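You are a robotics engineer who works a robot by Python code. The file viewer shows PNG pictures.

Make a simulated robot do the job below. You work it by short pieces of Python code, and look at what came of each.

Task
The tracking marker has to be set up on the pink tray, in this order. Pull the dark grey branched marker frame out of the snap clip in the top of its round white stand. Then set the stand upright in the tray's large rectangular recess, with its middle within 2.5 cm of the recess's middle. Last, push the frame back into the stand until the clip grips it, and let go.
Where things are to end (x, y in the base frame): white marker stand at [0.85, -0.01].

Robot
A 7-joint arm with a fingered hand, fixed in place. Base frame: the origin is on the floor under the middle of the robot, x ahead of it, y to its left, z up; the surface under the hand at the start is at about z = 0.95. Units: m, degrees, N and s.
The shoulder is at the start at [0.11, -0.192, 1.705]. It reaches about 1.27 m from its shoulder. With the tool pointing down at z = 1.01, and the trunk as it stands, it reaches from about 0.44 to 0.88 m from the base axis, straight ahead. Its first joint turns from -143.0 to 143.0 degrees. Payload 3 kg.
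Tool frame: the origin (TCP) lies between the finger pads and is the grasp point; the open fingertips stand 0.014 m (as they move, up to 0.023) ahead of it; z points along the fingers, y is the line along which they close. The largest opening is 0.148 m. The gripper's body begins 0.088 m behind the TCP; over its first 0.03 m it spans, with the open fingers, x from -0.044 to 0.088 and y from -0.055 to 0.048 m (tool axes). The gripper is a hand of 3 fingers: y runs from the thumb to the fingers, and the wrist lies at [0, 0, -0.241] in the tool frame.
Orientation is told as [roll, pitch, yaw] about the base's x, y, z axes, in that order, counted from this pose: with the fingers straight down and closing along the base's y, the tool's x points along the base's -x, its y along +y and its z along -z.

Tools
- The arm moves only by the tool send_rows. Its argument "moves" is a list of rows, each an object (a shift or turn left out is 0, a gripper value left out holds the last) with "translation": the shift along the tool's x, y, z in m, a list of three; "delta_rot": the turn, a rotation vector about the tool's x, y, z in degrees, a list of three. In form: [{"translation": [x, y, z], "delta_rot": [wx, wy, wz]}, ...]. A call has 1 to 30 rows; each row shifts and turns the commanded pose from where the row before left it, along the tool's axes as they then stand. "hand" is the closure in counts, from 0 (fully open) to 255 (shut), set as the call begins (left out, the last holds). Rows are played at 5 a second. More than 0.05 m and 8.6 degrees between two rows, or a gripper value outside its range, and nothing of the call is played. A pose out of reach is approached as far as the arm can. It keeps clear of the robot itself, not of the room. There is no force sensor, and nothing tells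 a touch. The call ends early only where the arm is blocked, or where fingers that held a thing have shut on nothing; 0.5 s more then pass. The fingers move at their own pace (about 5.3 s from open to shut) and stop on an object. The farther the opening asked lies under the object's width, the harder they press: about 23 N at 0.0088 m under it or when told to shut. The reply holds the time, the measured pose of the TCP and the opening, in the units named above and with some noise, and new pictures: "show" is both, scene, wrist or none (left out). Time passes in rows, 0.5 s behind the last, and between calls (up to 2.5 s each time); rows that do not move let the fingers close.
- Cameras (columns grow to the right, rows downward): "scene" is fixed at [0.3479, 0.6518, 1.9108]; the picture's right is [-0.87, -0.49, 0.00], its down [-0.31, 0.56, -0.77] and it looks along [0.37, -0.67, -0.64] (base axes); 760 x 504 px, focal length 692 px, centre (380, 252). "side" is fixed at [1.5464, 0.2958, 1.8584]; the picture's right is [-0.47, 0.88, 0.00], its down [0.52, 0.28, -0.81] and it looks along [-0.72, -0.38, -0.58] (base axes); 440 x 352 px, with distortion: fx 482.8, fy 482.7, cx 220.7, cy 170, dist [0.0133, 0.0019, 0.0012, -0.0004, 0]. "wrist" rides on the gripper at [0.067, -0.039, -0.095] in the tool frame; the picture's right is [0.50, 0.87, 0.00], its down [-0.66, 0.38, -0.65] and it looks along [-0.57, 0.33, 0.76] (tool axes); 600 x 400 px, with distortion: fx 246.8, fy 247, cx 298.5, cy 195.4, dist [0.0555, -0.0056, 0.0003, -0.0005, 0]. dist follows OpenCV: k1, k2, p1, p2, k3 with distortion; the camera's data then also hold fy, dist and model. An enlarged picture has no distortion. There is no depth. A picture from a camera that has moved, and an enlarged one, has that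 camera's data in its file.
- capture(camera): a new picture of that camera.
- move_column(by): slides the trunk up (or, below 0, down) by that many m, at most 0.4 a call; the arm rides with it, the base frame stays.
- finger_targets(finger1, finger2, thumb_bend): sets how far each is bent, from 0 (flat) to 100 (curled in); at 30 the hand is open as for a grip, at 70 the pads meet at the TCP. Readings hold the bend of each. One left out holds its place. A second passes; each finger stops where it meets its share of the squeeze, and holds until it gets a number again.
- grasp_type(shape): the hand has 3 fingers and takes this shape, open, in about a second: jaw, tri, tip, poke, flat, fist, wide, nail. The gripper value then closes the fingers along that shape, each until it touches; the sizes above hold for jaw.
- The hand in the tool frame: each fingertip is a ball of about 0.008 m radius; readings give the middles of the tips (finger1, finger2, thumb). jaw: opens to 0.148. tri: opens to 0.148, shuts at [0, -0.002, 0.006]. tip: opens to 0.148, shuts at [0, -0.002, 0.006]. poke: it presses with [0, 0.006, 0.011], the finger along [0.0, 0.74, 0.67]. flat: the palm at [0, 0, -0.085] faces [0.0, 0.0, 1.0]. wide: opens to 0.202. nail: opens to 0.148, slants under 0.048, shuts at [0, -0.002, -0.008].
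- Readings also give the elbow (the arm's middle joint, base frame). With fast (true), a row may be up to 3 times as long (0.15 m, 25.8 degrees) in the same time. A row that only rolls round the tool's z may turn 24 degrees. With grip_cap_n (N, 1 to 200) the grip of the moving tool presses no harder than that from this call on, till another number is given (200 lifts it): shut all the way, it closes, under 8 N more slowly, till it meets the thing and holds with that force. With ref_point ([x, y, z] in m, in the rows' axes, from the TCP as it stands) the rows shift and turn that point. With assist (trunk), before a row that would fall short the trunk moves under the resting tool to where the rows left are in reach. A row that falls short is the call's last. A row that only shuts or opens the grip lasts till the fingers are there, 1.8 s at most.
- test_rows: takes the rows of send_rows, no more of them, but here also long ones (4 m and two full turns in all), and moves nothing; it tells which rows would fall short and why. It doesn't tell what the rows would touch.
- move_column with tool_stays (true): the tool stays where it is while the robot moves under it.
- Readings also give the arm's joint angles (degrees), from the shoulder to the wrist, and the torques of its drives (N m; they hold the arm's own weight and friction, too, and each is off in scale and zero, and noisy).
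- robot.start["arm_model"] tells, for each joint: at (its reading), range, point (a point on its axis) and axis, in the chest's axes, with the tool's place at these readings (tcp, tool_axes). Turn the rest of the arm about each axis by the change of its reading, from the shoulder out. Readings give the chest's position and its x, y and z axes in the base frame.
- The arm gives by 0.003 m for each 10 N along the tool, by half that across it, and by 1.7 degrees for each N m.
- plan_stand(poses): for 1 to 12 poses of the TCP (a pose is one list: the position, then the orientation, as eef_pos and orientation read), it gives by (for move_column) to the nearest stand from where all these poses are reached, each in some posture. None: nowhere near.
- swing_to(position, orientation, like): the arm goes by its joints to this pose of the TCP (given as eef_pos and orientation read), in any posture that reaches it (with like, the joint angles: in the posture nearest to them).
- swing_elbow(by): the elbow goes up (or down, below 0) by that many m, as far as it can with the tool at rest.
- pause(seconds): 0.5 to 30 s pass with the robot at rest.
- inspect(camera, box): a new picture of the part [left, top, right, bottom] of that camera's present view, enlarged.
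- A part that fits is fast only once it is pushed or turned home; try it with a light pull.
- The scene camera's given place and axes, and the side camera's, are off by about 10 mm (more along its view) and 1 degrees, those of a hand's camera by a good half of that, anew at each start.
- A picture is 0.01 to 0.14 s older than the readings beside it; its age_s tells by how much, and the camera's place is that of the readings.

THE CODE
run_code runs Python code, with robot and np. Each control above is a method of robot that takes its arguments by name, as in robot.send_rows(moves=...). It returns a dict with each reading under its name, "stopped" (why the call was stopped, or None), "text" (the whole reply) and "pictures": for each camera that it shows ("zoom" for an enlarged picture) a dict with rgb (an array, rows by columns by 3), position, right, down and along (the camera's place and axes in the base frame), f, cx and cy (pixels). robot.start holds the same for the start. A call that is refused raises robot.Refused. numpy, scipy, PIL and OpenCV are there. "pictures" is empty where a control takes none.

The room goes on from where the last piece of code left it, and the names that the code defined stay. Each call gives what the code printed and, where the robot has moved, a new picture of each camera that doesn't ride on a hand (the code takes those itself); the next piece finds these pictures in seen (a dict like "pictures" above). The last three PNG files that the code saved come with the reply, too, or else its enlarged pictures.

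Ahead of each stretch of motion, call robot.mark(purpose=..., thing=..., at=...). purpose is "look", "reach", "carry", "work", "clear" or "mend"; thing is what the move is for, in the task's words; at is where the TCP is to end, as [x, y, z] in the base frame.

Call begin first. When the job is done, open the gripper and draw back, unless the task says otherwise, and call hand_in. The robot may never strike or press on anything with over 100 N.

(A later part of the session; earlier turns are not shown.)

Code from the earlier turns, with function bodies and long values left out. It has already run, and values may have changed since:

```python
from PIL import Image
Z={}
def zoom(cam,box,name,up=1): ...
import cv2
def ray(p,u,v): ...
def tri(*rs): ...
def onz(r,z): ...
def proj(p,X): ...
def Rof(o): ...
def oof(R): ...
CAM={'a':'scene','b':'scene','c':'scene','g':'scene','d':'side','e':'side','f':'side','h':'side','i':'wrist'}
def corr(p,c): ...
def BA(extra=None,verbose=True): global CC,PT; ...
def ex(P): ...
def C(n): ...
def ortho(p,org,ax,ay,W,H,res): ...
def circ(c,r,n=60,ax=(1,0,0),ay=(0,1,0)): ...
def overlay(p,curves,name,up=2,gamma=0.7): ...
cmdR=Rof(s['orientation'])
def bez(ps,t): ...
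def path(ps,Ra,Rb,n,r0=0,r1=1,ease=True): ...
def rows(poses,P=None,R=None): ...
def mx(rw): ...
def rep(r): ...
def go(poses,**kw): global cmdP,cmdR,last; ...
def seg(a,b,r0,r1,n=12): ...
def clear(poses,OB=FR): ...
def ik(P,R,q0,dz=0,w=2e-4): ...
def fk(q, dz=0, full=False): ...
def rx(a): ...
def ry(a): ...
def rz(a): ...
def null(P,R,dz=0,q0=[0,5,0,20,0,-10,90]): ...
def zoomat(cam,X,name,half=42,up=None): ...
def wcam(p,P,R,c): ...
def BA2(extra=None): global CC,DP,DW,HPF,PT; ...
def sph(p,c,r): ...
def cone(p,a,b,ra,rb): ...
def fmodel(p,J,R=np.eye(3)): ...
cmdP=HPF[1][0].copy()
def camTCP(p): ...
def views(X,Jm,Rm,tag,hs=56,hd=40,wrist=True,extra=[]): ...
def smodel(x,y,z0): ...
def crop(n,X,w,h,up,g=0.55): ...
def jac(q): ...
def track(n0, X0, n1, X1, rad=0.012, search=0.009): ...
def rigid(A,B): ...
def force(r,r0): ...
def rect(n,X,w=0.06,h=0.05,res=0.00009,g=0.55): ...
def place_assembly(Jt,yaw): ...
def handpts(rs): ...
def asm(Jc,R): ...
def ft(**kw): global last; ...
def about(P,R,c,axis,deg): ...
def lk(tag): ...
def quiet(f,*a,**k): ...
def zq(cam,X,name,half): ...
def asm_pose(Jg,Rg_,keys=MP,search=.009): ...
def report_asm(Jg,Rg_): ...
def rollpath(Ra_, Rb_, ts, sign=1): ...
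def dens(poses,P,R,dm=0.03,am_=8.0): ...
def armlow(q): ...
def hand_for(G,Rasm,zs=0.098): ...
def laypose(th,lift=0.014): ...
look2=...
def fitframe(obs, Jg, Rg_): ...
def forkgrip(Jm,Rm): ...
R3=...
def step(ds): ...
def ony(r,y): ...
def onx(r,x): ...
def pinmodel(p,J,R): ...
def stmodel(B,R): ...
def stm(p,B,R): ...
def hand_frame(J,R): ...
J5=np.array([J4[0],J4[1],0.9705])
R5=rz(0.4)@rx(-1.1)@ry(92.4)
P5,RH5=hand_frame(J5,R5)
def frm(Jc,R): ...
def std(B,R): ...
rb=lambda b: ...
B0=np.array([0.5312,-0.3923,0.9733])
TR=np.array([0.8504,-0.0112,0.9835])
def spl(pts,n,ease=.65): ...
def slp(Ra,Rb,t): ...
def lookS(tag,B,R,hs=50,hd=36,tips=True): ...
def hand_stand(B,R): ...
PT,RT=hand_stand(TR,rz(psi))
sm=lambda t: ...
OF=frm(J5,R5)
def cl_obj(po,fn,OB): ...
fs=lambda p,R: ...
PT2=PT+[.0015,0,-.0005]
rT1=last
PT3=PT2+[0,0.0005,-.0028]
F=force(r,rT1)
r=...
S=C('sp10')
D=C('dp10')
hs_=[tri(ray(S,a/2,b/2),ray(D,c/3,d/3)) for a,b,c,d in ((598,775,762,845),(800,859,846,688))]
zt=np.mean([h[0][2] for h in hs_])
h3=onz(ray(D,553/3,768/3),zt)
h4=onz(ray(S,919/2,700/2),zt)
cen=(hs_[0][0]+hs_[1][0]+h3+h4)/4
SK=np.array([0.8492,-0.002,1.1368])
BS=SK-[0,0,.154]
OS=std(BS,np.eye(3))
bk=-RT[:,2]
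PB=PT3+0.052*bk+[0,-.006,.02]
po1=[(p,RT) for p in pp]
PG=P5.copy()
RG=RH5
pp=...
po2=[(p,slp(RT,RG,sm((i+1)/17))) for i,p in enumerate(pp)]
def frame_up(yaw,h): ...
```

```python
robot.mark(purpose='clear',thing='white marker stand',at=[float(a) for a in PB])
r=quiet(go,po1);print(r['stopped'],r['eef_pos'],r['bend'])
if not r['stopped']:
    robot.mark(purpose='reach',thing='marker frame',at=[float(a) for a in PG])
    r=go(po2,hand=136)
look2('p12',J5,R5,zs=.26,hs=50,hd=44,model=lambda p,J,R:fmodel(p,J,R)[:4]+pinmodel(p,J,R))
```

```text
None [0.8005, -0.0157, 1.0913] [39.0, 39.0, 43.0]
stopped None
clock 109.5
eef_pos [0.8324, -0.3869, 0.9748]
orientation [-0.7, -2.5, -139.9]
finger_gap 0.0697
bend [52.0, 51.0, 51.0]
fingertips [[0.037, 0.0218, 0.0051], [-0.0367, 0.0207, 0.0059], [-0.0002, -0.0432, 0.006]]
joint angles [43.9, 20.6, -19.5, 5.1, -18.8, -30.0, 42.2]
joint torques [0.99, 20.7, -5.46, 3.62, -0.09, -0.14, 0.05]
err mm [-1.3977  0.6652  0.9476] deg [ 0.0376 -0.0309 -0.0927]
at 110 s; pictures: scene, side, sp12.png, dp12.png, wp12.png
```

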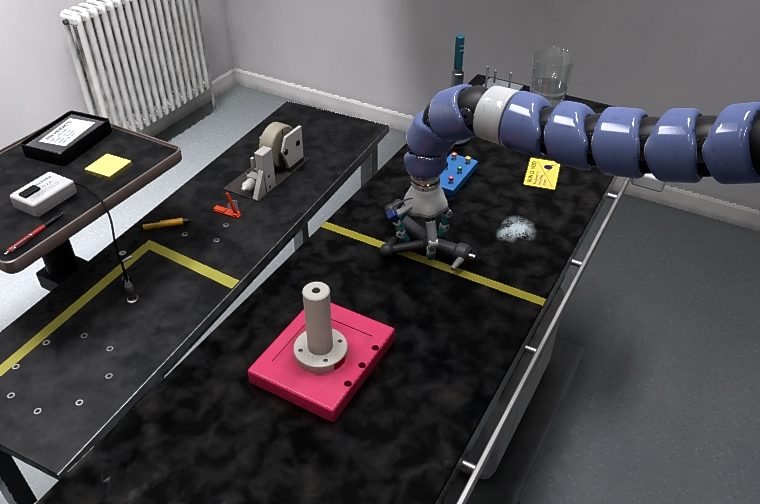

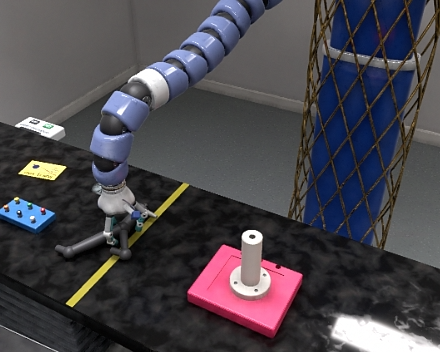

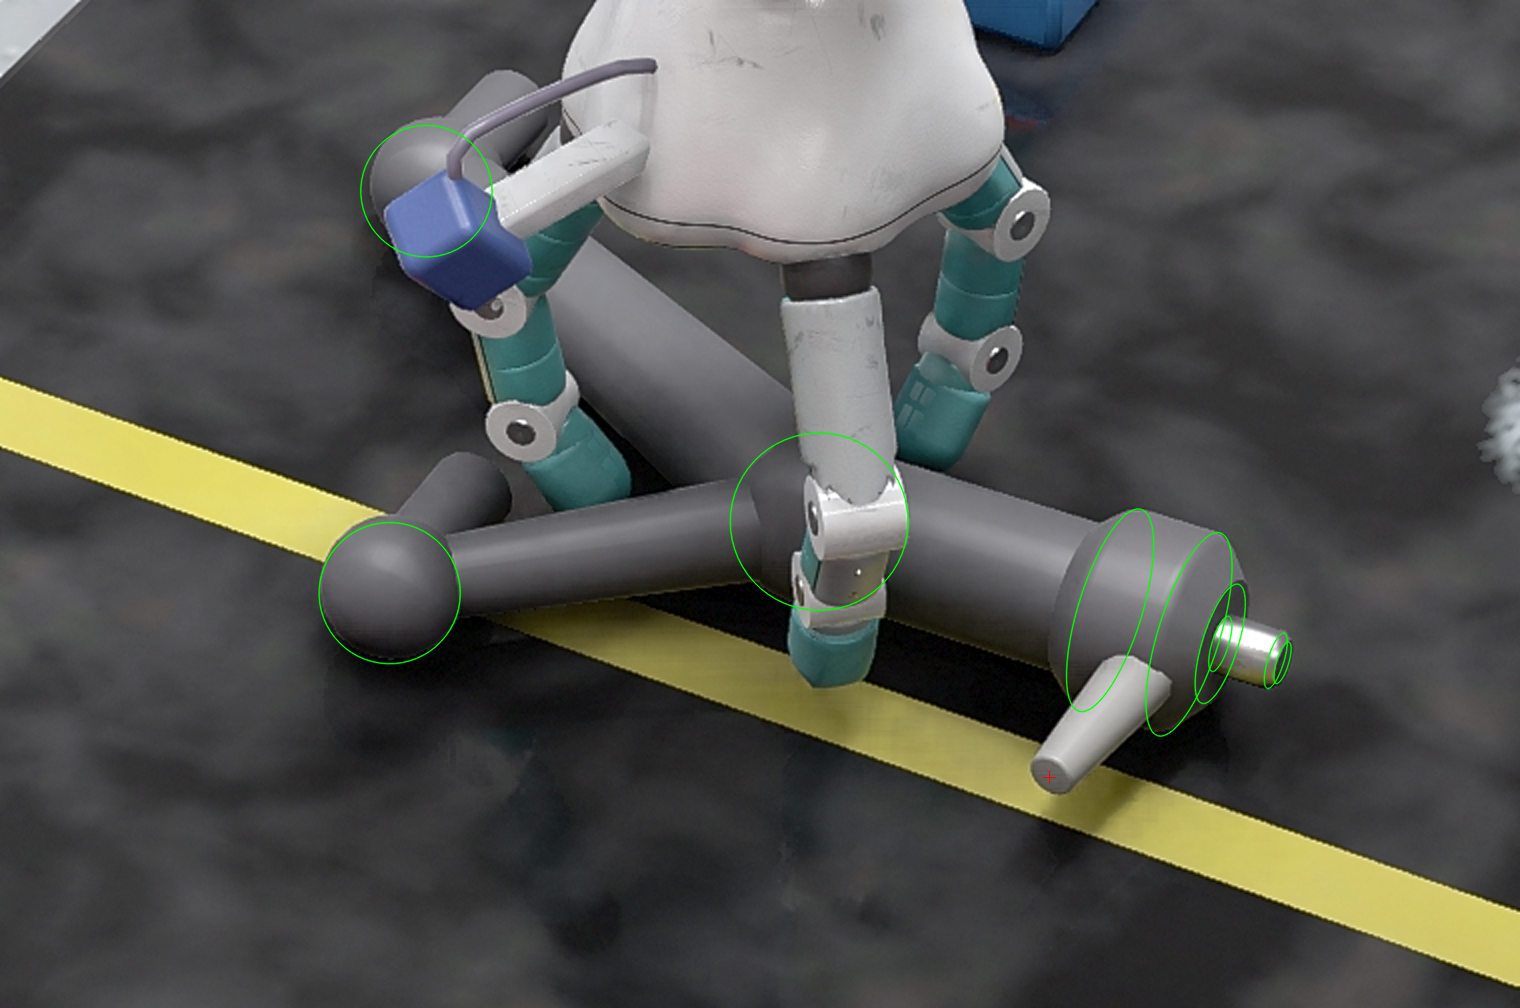

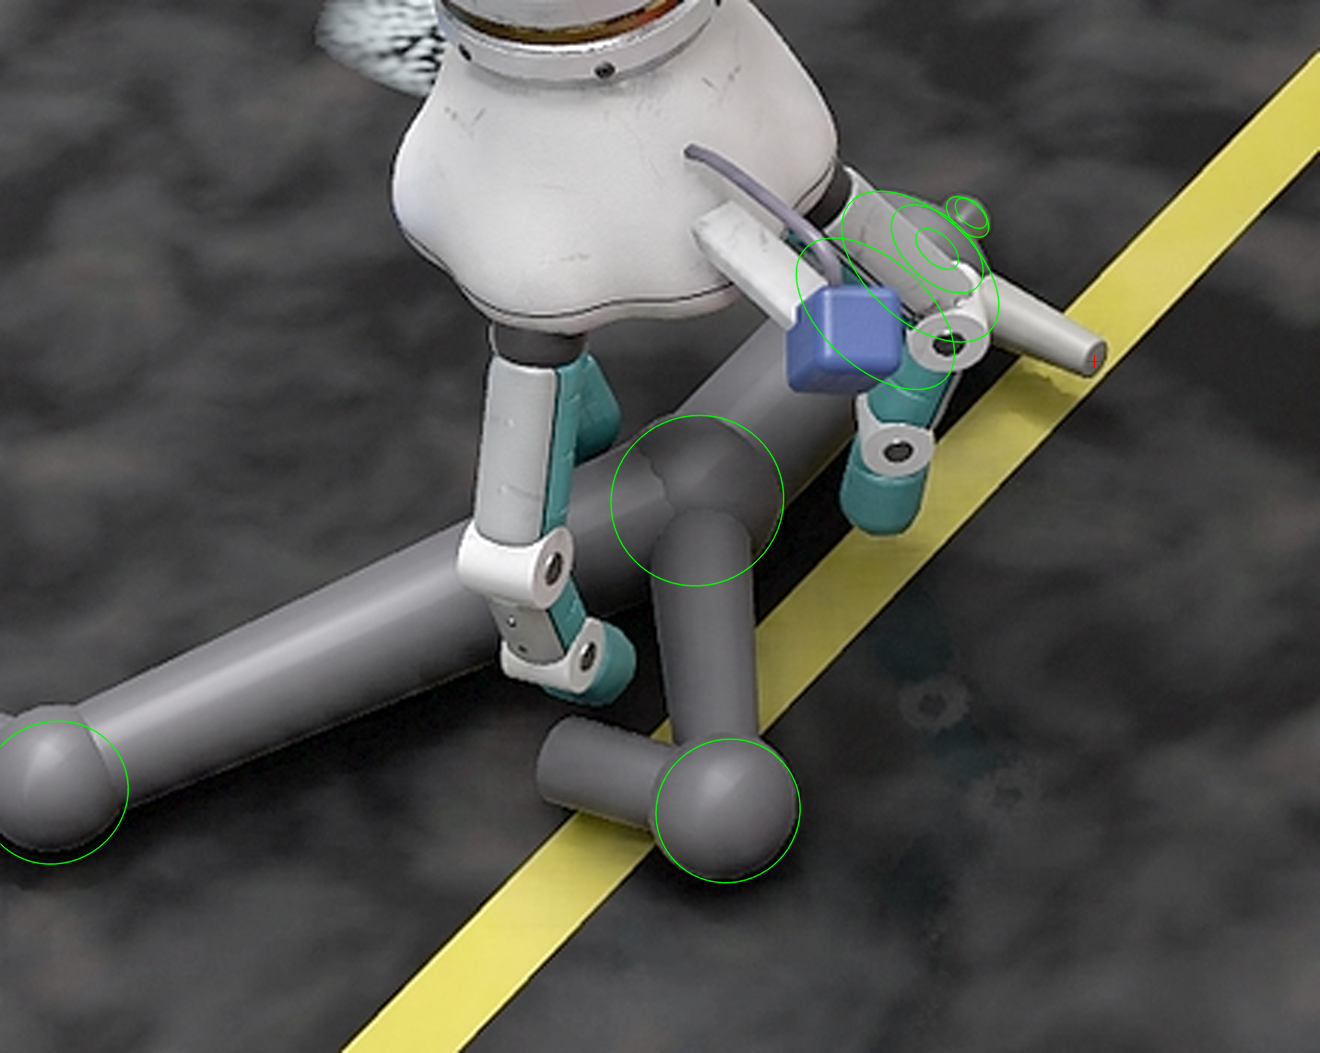

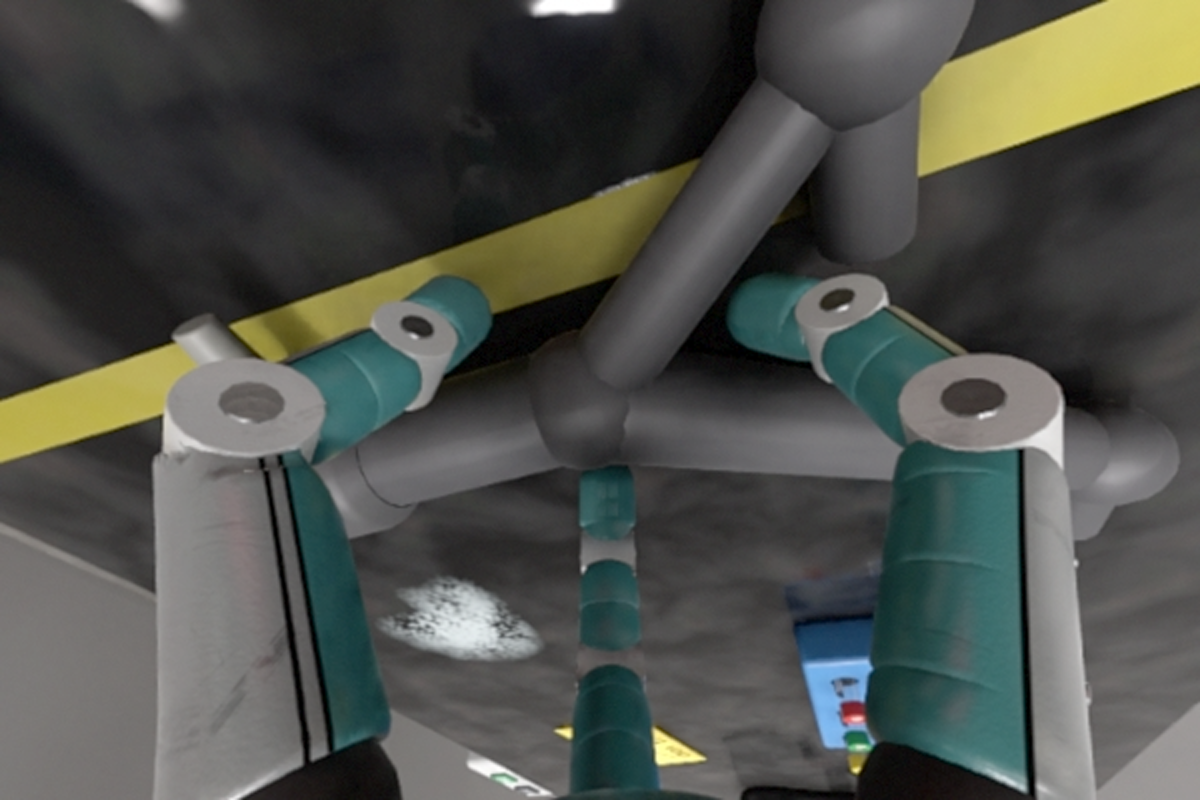

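```python
r=go([(PG,RG)]*2,hand=255)
p=robot.capture(camera='wrist')['pictures']['wrist'];Z['wp13']=p;CAM['wp13']='wrist'
zq('scene',SK+[0,0,-.02],'sk_s',42);zq('side',SK+[0,0,-.02],'sk_d',30)
overlay(C('sk_s'),stm(C('sk_s'),BS,np.eye(3)),'sk_s.png',2);overlay(C('sk_d'),stm(C('sk_d'),BS,np.eye(3)),'sk_d.png',3)
ims=[cv2.resize(Z[k]['rgb'],(500,360)) for k in 'abcdefgh']+[cv2.resize(p['rgb'],(500,360))]
Image.fromarray(np.vstack([np.hstack(ims[i:i+3]) for i in (0,3,6)])).save('first.png')
```

```text
stopped None
clock 111.5
eef_pos [0.8321, -0.3869, 0.9744]
orientation [-0.8, -2.5, -139.7]
finger_gap 0.0396
bend [61.0, 59.0, 60.0]
fingertips [[0.0219, 0.0128, 0.0051], [-0.0235, 0.0154, 0.0057], [-0.0003, -0.0257, 0.0054]]
joint angles [43.9, 20.6, -19.5, 5.1, -18.8, -30.0, 42.2]
joint torques [0.85, 21.38, -6.06, 5.46, -0.15, 0.1, 0.01]
err mm [-1.6977  0.6652  0.5476] deg [0.1139 0.0337 0.1029]
at 112 s; pictures: scene, side, sk_s.png, sk_d.png, first.png
```

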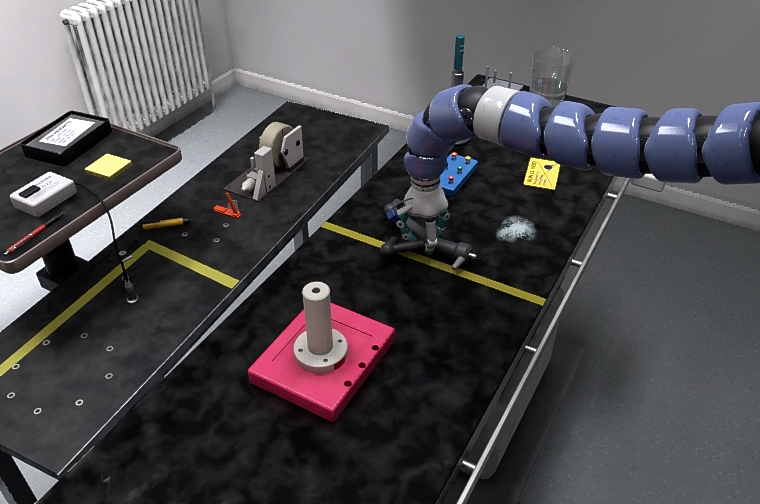

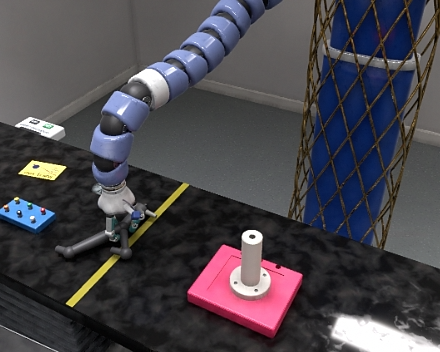

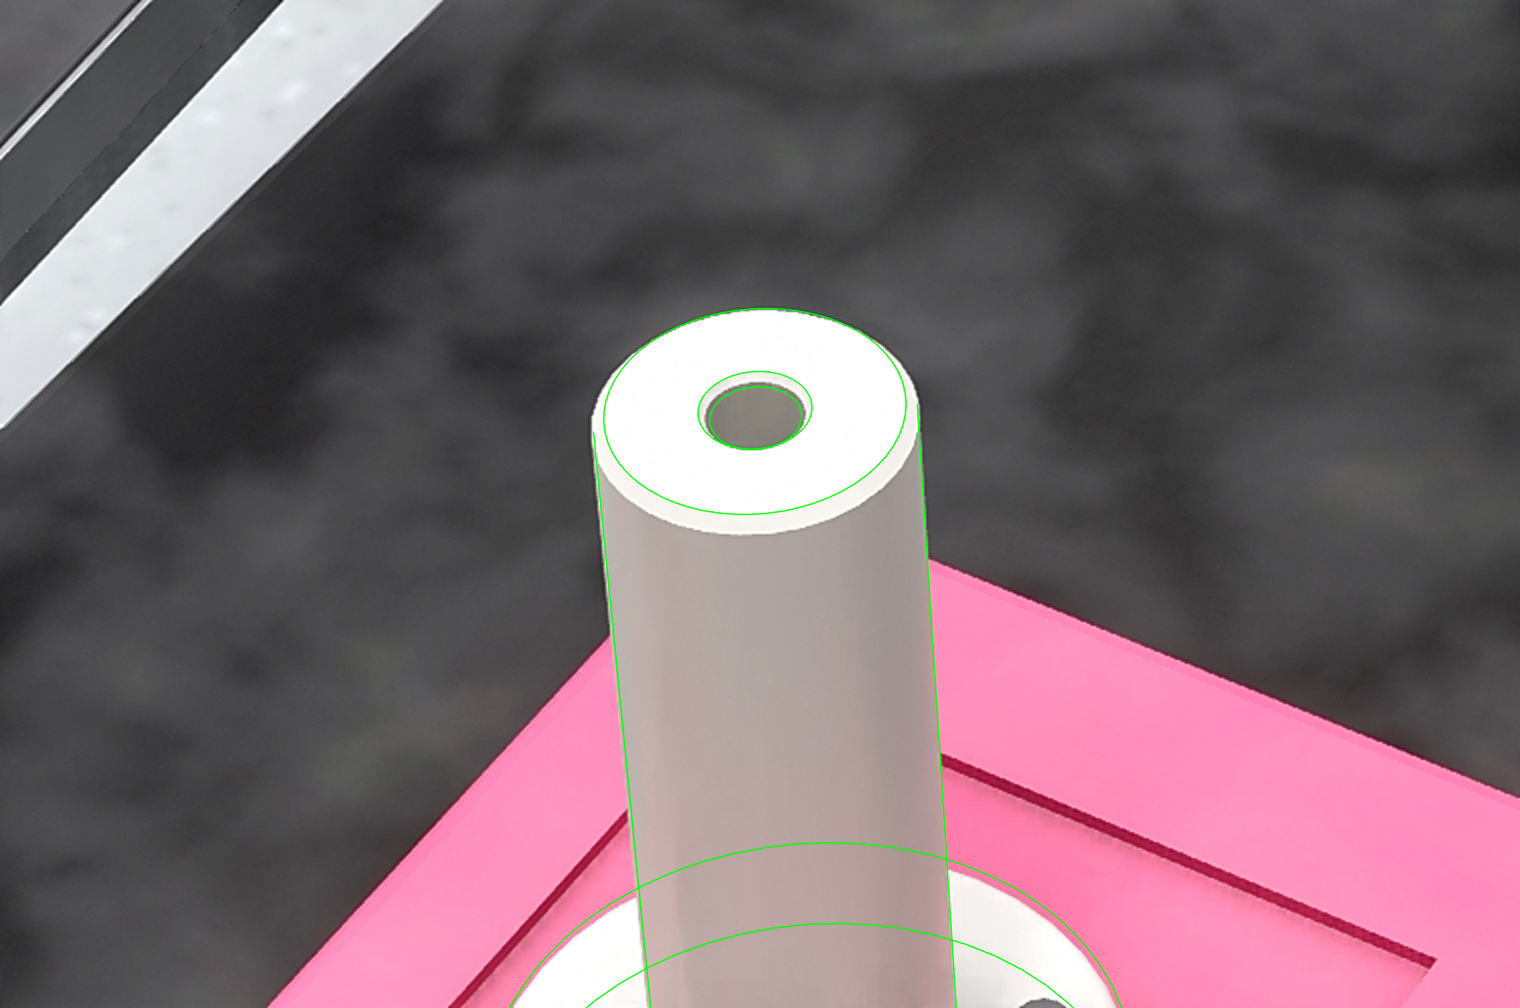

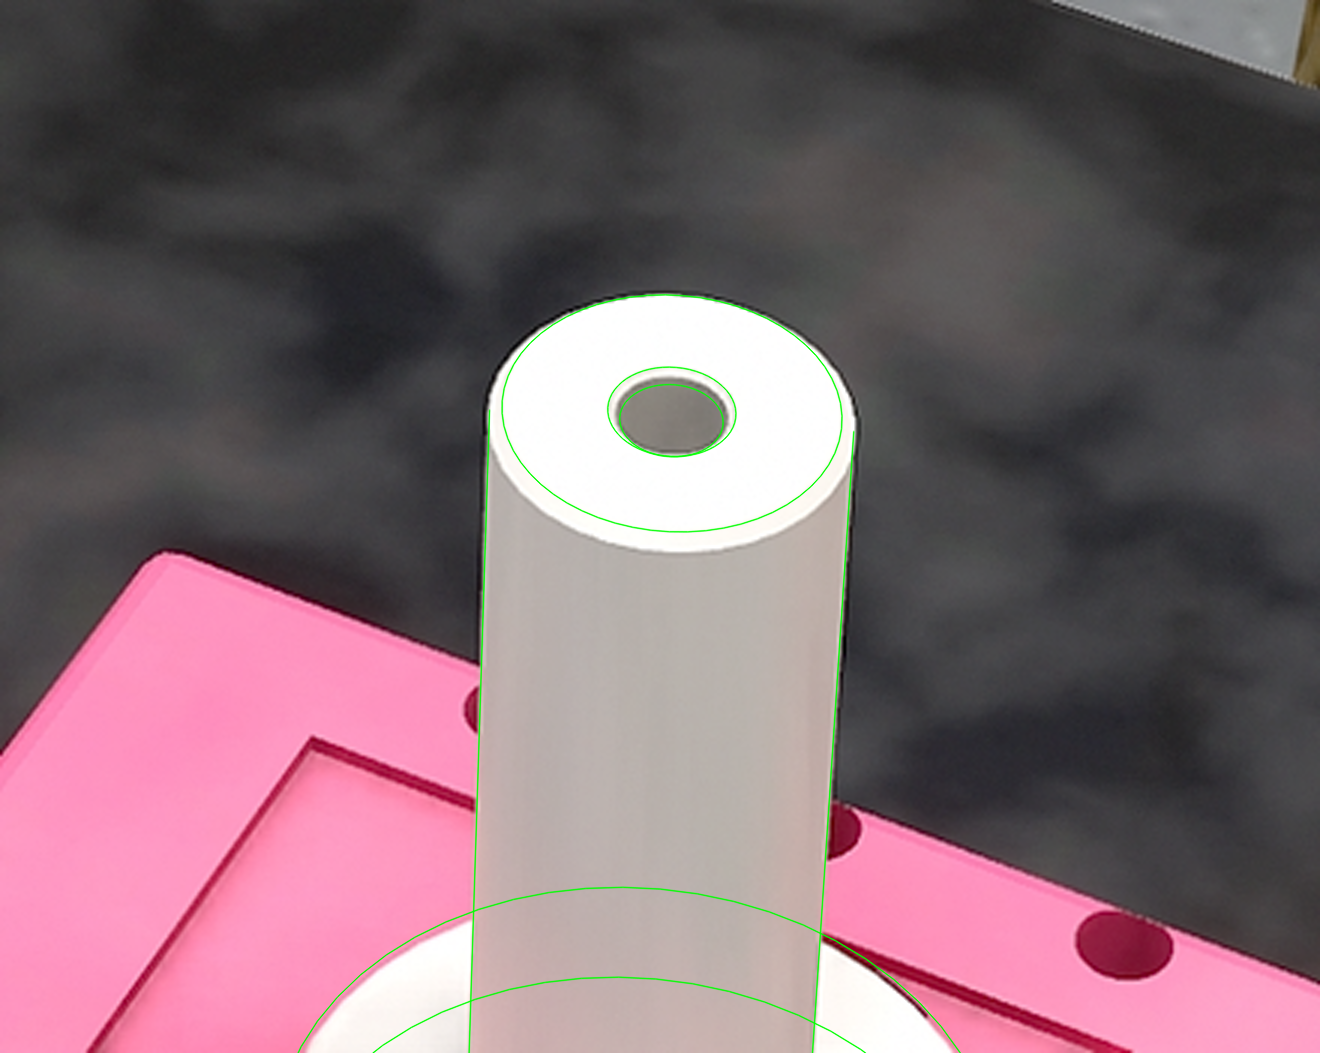

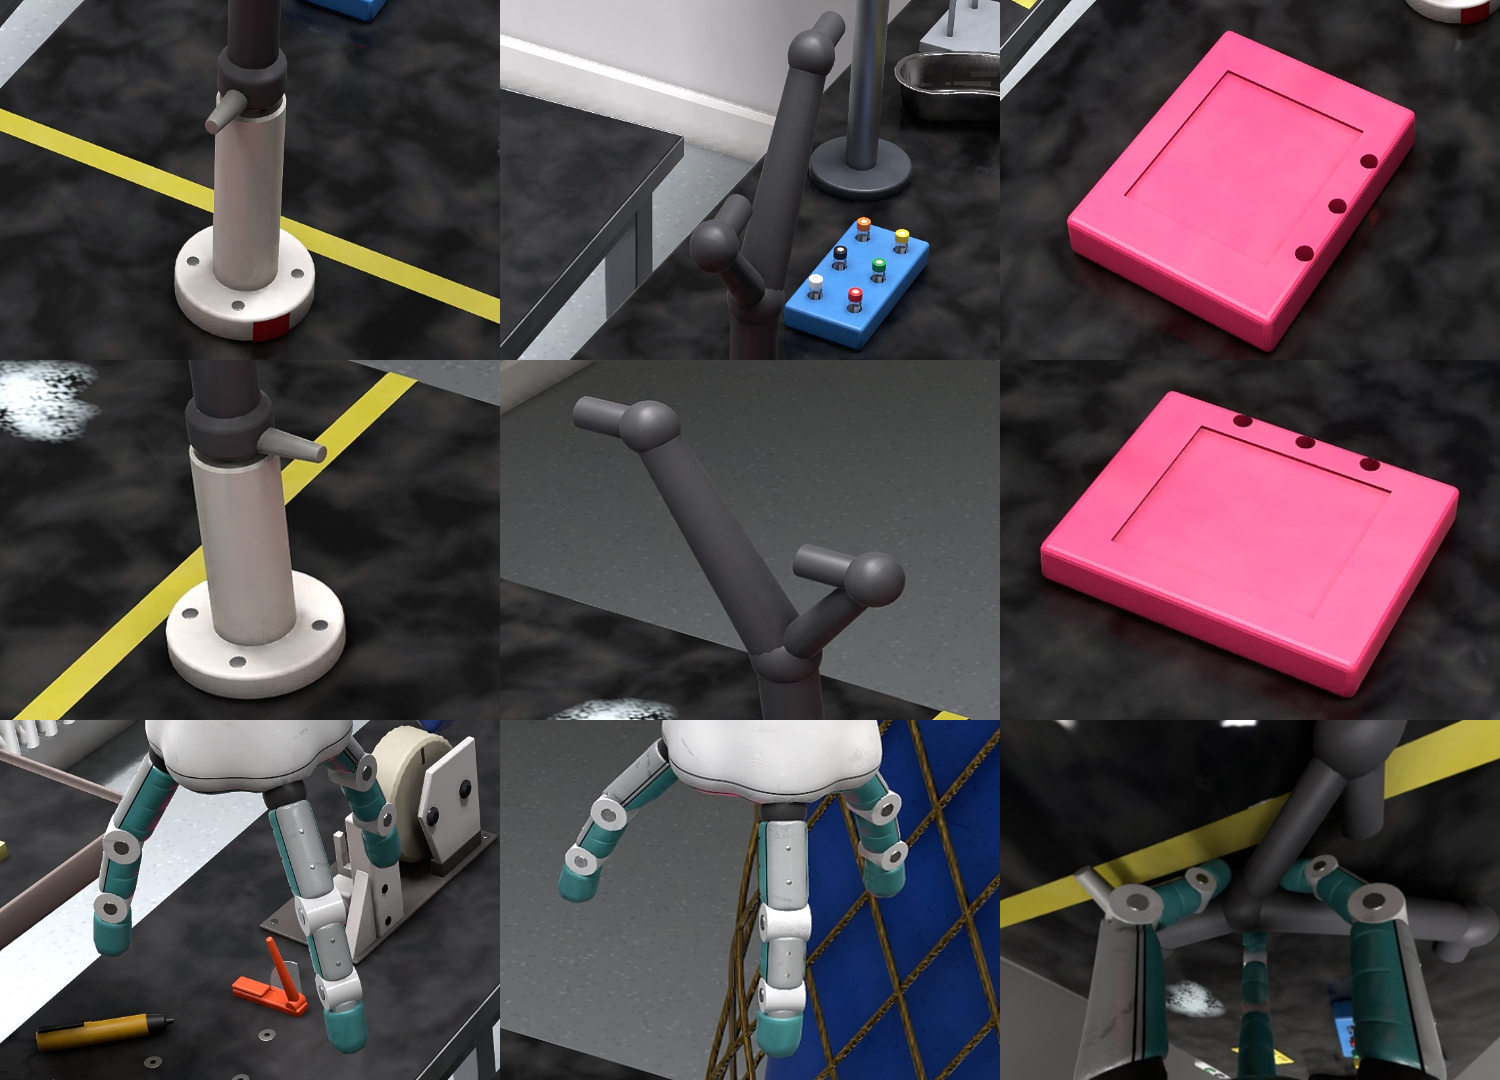

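```python
relF=cmdR.T@(J5+[0,0,.0005]-cmdP);relFR=cmdR.T@(rz(0.3)@rx(-1.0)@ry(92.0))
YAW=17
PU,RU=frame_up(YAW,.029)
pp,tt=spl([PG,PG+[-.005,0,.06],[.815,-.35,1.14],[.825,-.20,1.265],PU+[-.005,-.05,.04],PU+[0,0,.028],PU],24,ease=.85)
po3=[(p,slp(RG,RU,sm((i+1-2)/17))) for i,p in enumerate(pp)]
ff=lambda p,R:frm(p+R@relF,R@relFR)
c1=cl_obj(po3,ff,OS);c2=[round(float((ff(p,R)[:,2]-ff(p,R)[:,3]).min()-.951),3) for p,R in po3]
print(mx(rows(po3)),c1,c2)
t=robot.test_rows(moves=rows(po3));print(t['text'][:300])
if 'every row' in t['text'] and mx(rows(po3))[1]<8.6 and min(c1)>0.003 and min(c2[1:])>0.005:
    robot.mark(purpose='carry',thing='marker frame',at=[float(a) for a in PU])
    r=go(po3)
    Jn=cmdP+cmdR@relF;Rn=cmdR@relFR
    look2('p14',Jn,Rn,zs=.25,hs=76,hd=66,model=lambda p,J,R:fmodel(p,J,R)[:4]+pinmodel(p,J,R))
```

```text
(np.float64(0.03419501182389694), np.float64(7.130168900632078)) [0.266, 0.265, 0.263, 0.261, 0.259, 0.258, 0.257, 0.243, 0.229, 0.217, 0.207, 0.195, 0.168, 0.141, 0.115, 0.094, 0.077, 0.067, 0.056, 0.044, 0.033, 0.021, 0.011, 0.005] [0.005, 0.015, 0.026, 0.04, 0.054, 0.071, 0.088, 0.105, 0.122, 0.139, 0.154, 0.167, 0.18, 0.192, 0.203, 0.213, 0.221, 0.226, 0.229, 0.229, 0.225, 0.215, 0.205, 0.199]
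every row is in reach
fingertips at the last pose, as now bent (base frame): [[0.848, 0.004, 1.291], [0.856, -0.026, 1.257], [0.843, 0.018, 1.25]]
stopped None
clock 117.0
eef_pos [0.8435, -0.0007, 1.2656]
orientation [89.4, 50.0, -73.8]
finger_gap 0.04
bend [61.0, 59.0, 60.0]
fingertips [[0.0219, 0.0128, 0.0051], [-0.0242, 0.0142, 0.0051], [0.0004, -0.026, 0.0046]]
joint angles [4.2, 1.1, -27.5, 28.2, 13.4, -14.3, -15.9]
joint torques [0.65, 14.89, -7.95, 4.34, 1.39, 1.15, -0.12]
err mm [-2.3768  1.2394 -1.4384] deg [-0.0941 -0.0413 -0.2356]
at 117 s; pictures: scene, side, sp14.png, dp14.png, wp14.png
```

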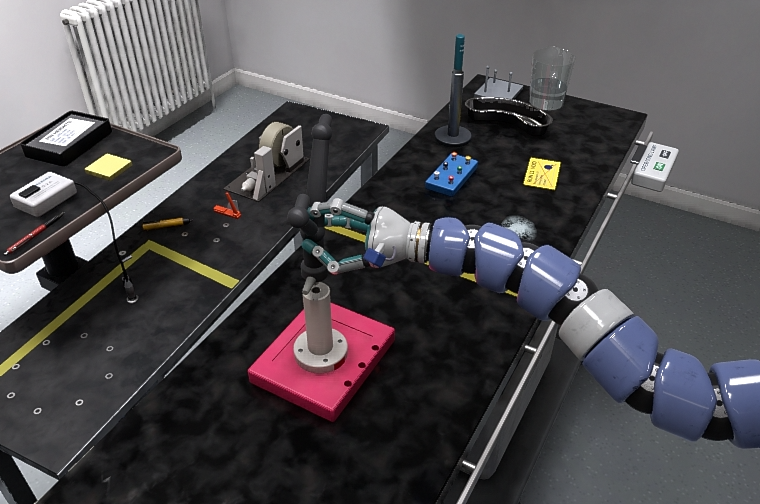

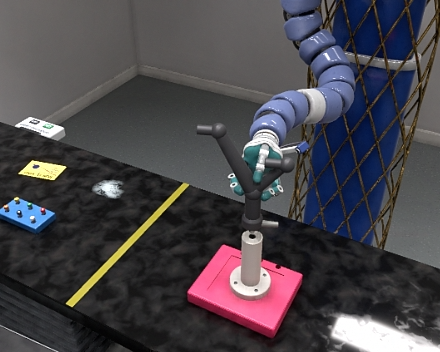

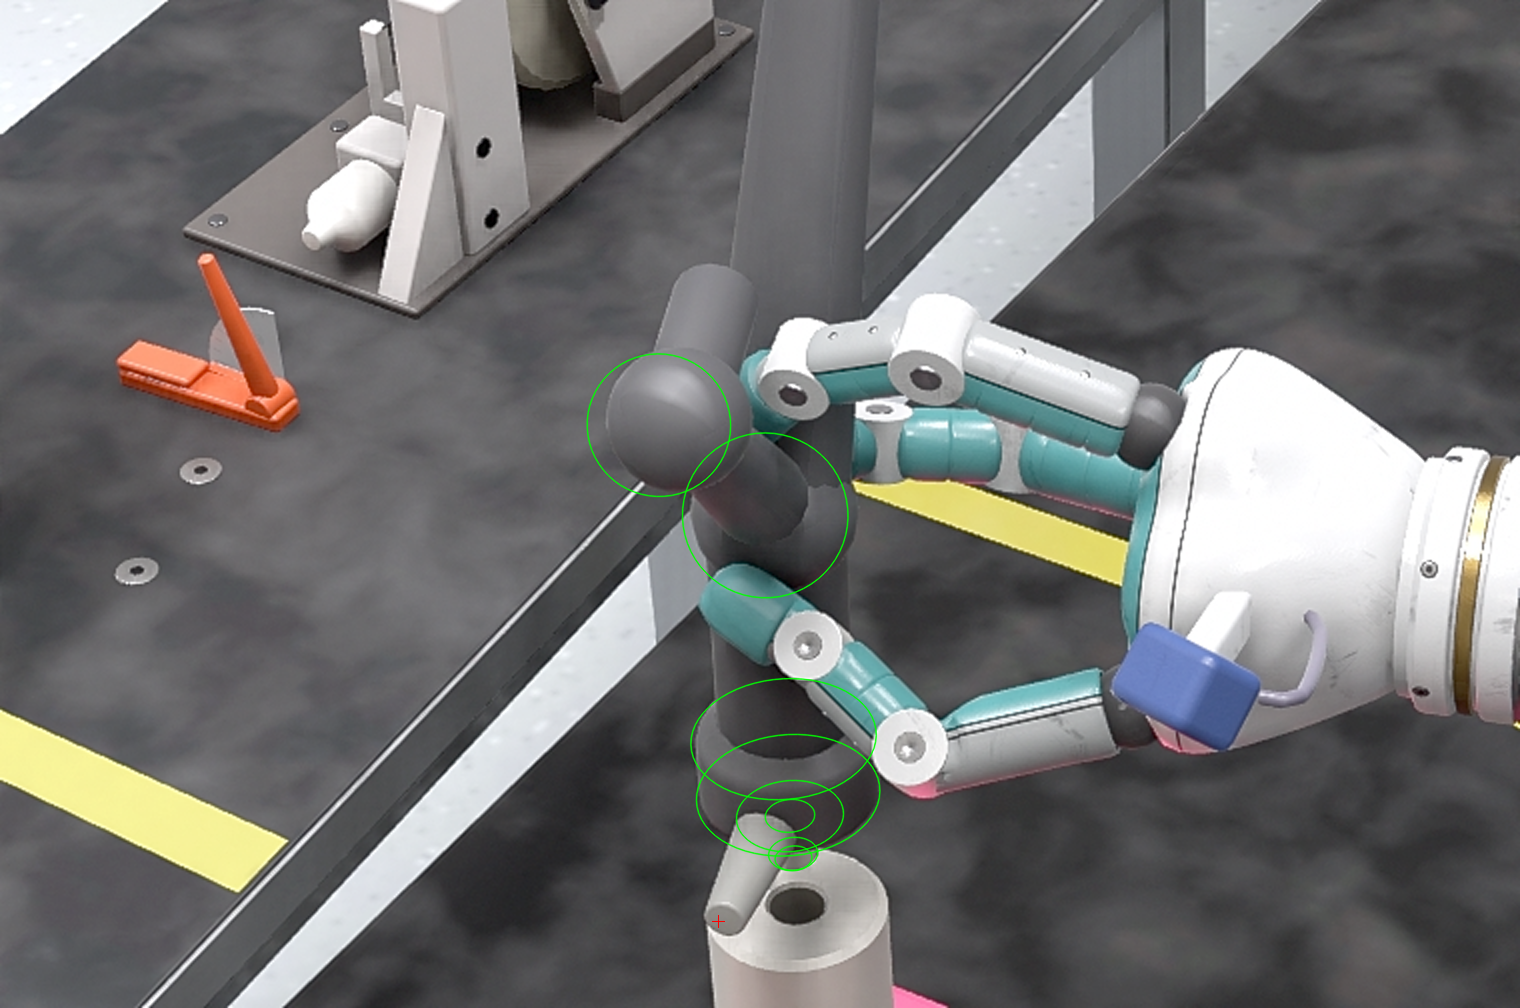

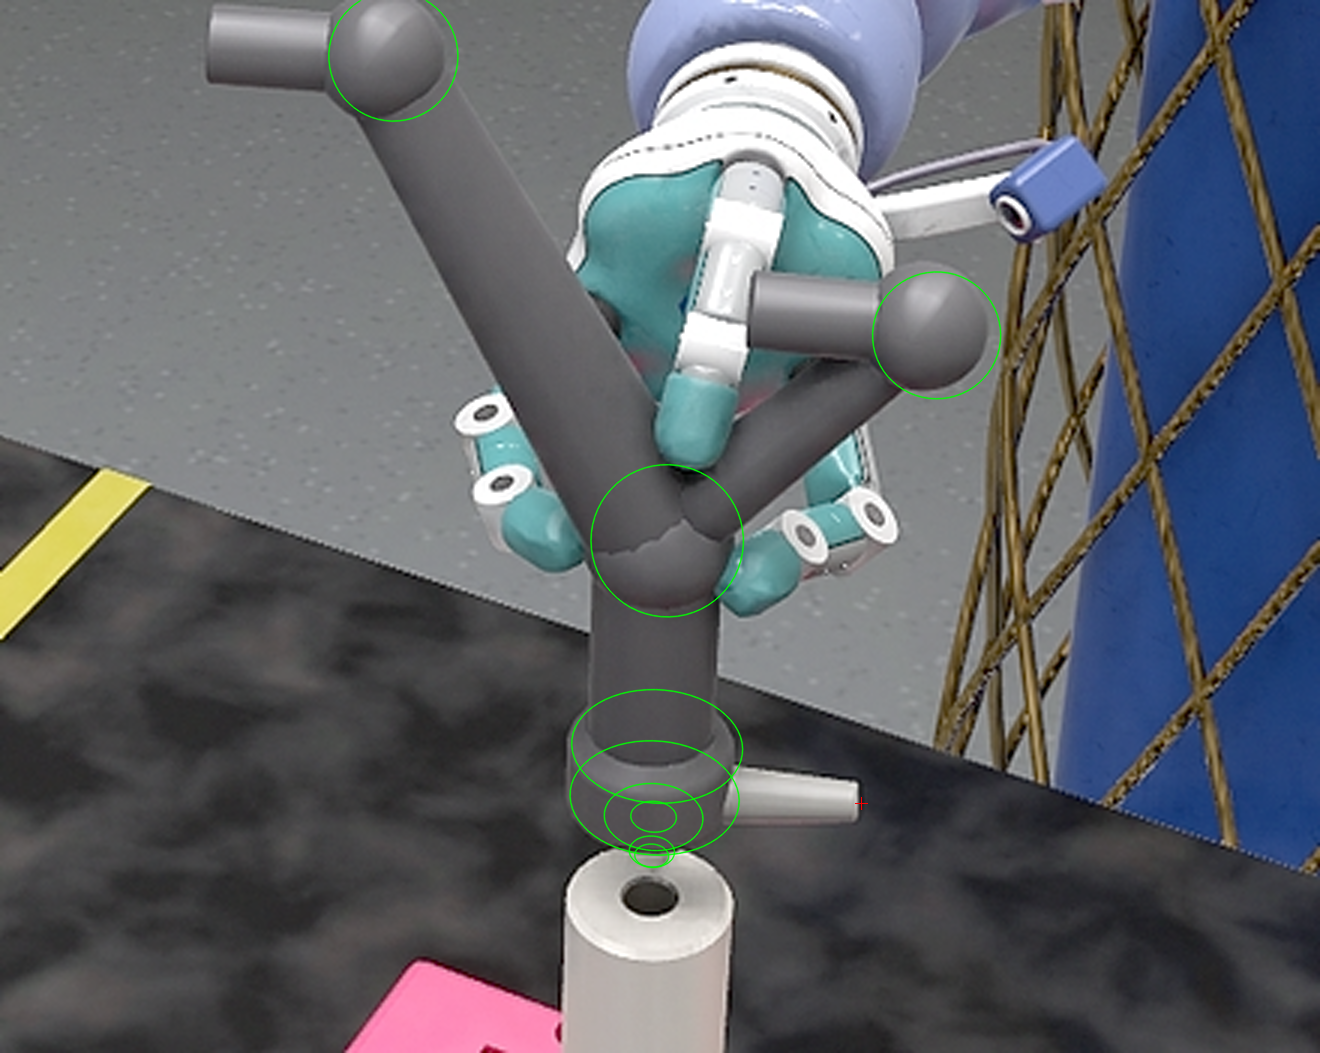

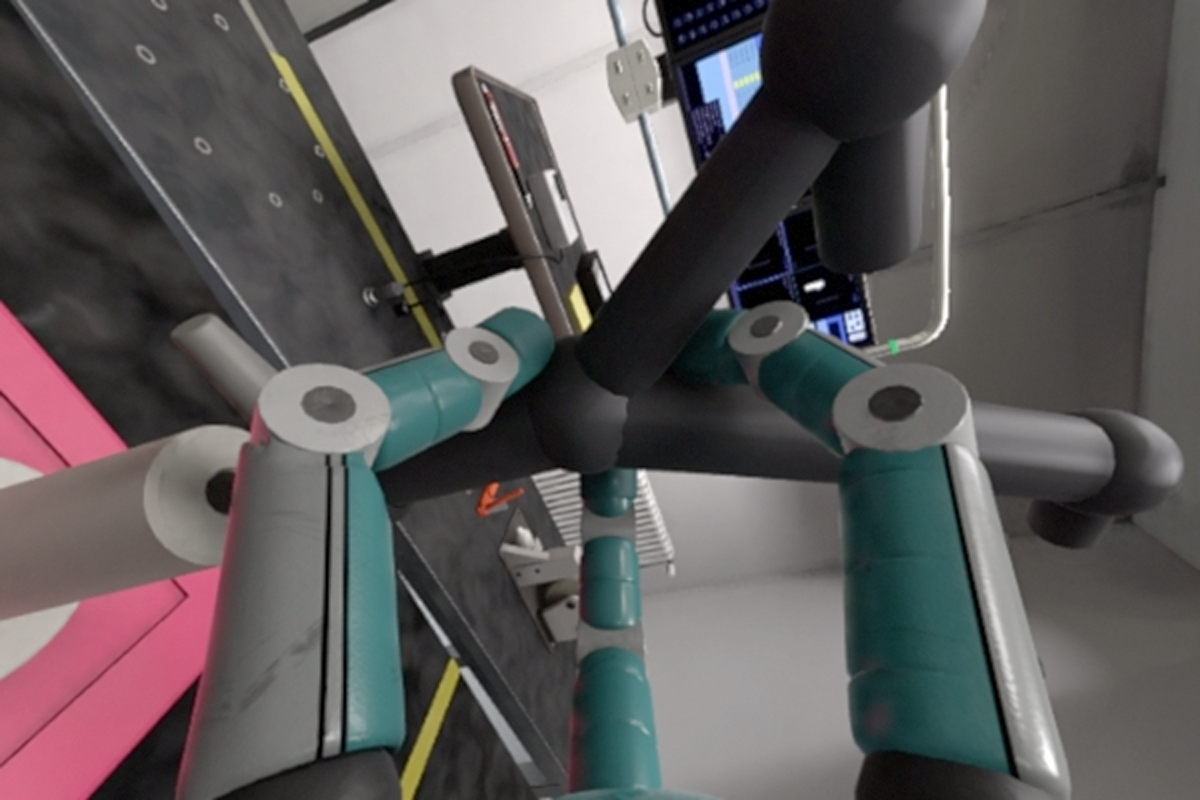

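```python
def lookP(tag,J,R,B=None,dz=.025):
    B=BS if B is None else B
    zq('scene',SK+[0,0,dz],'s'+tag,42);zq('side',SK+[0,0,dz],'d'+tag,30)
    for n,up in (('s'+tag,2),('d'+tag,3)):
        p=C(n);overlay(p,pinmodel(p,J,R)[:2]+pinmodel(p,J,R)[4:]+cone(p,J,J+R@[0,0,-.06],.0165,.0165)+stmodel(B,np.eye(3))[2:3],n+'.png',up,gamma=.55)
lookP('p15',Jn,Rn,dz=.045)
zq('scene',Jn+[0,0,.075],'sp16',68);zq('side',Jn+[0,0,.075],'dp16',50)
overlay(C('sp16'),fmodel(C('sp16'),Jn,Rn)[:3],'sp16.png',2,gamma=.55)
```

```text
at 117 s; pictures: sp15.png, dp15.png, sp16.png
```

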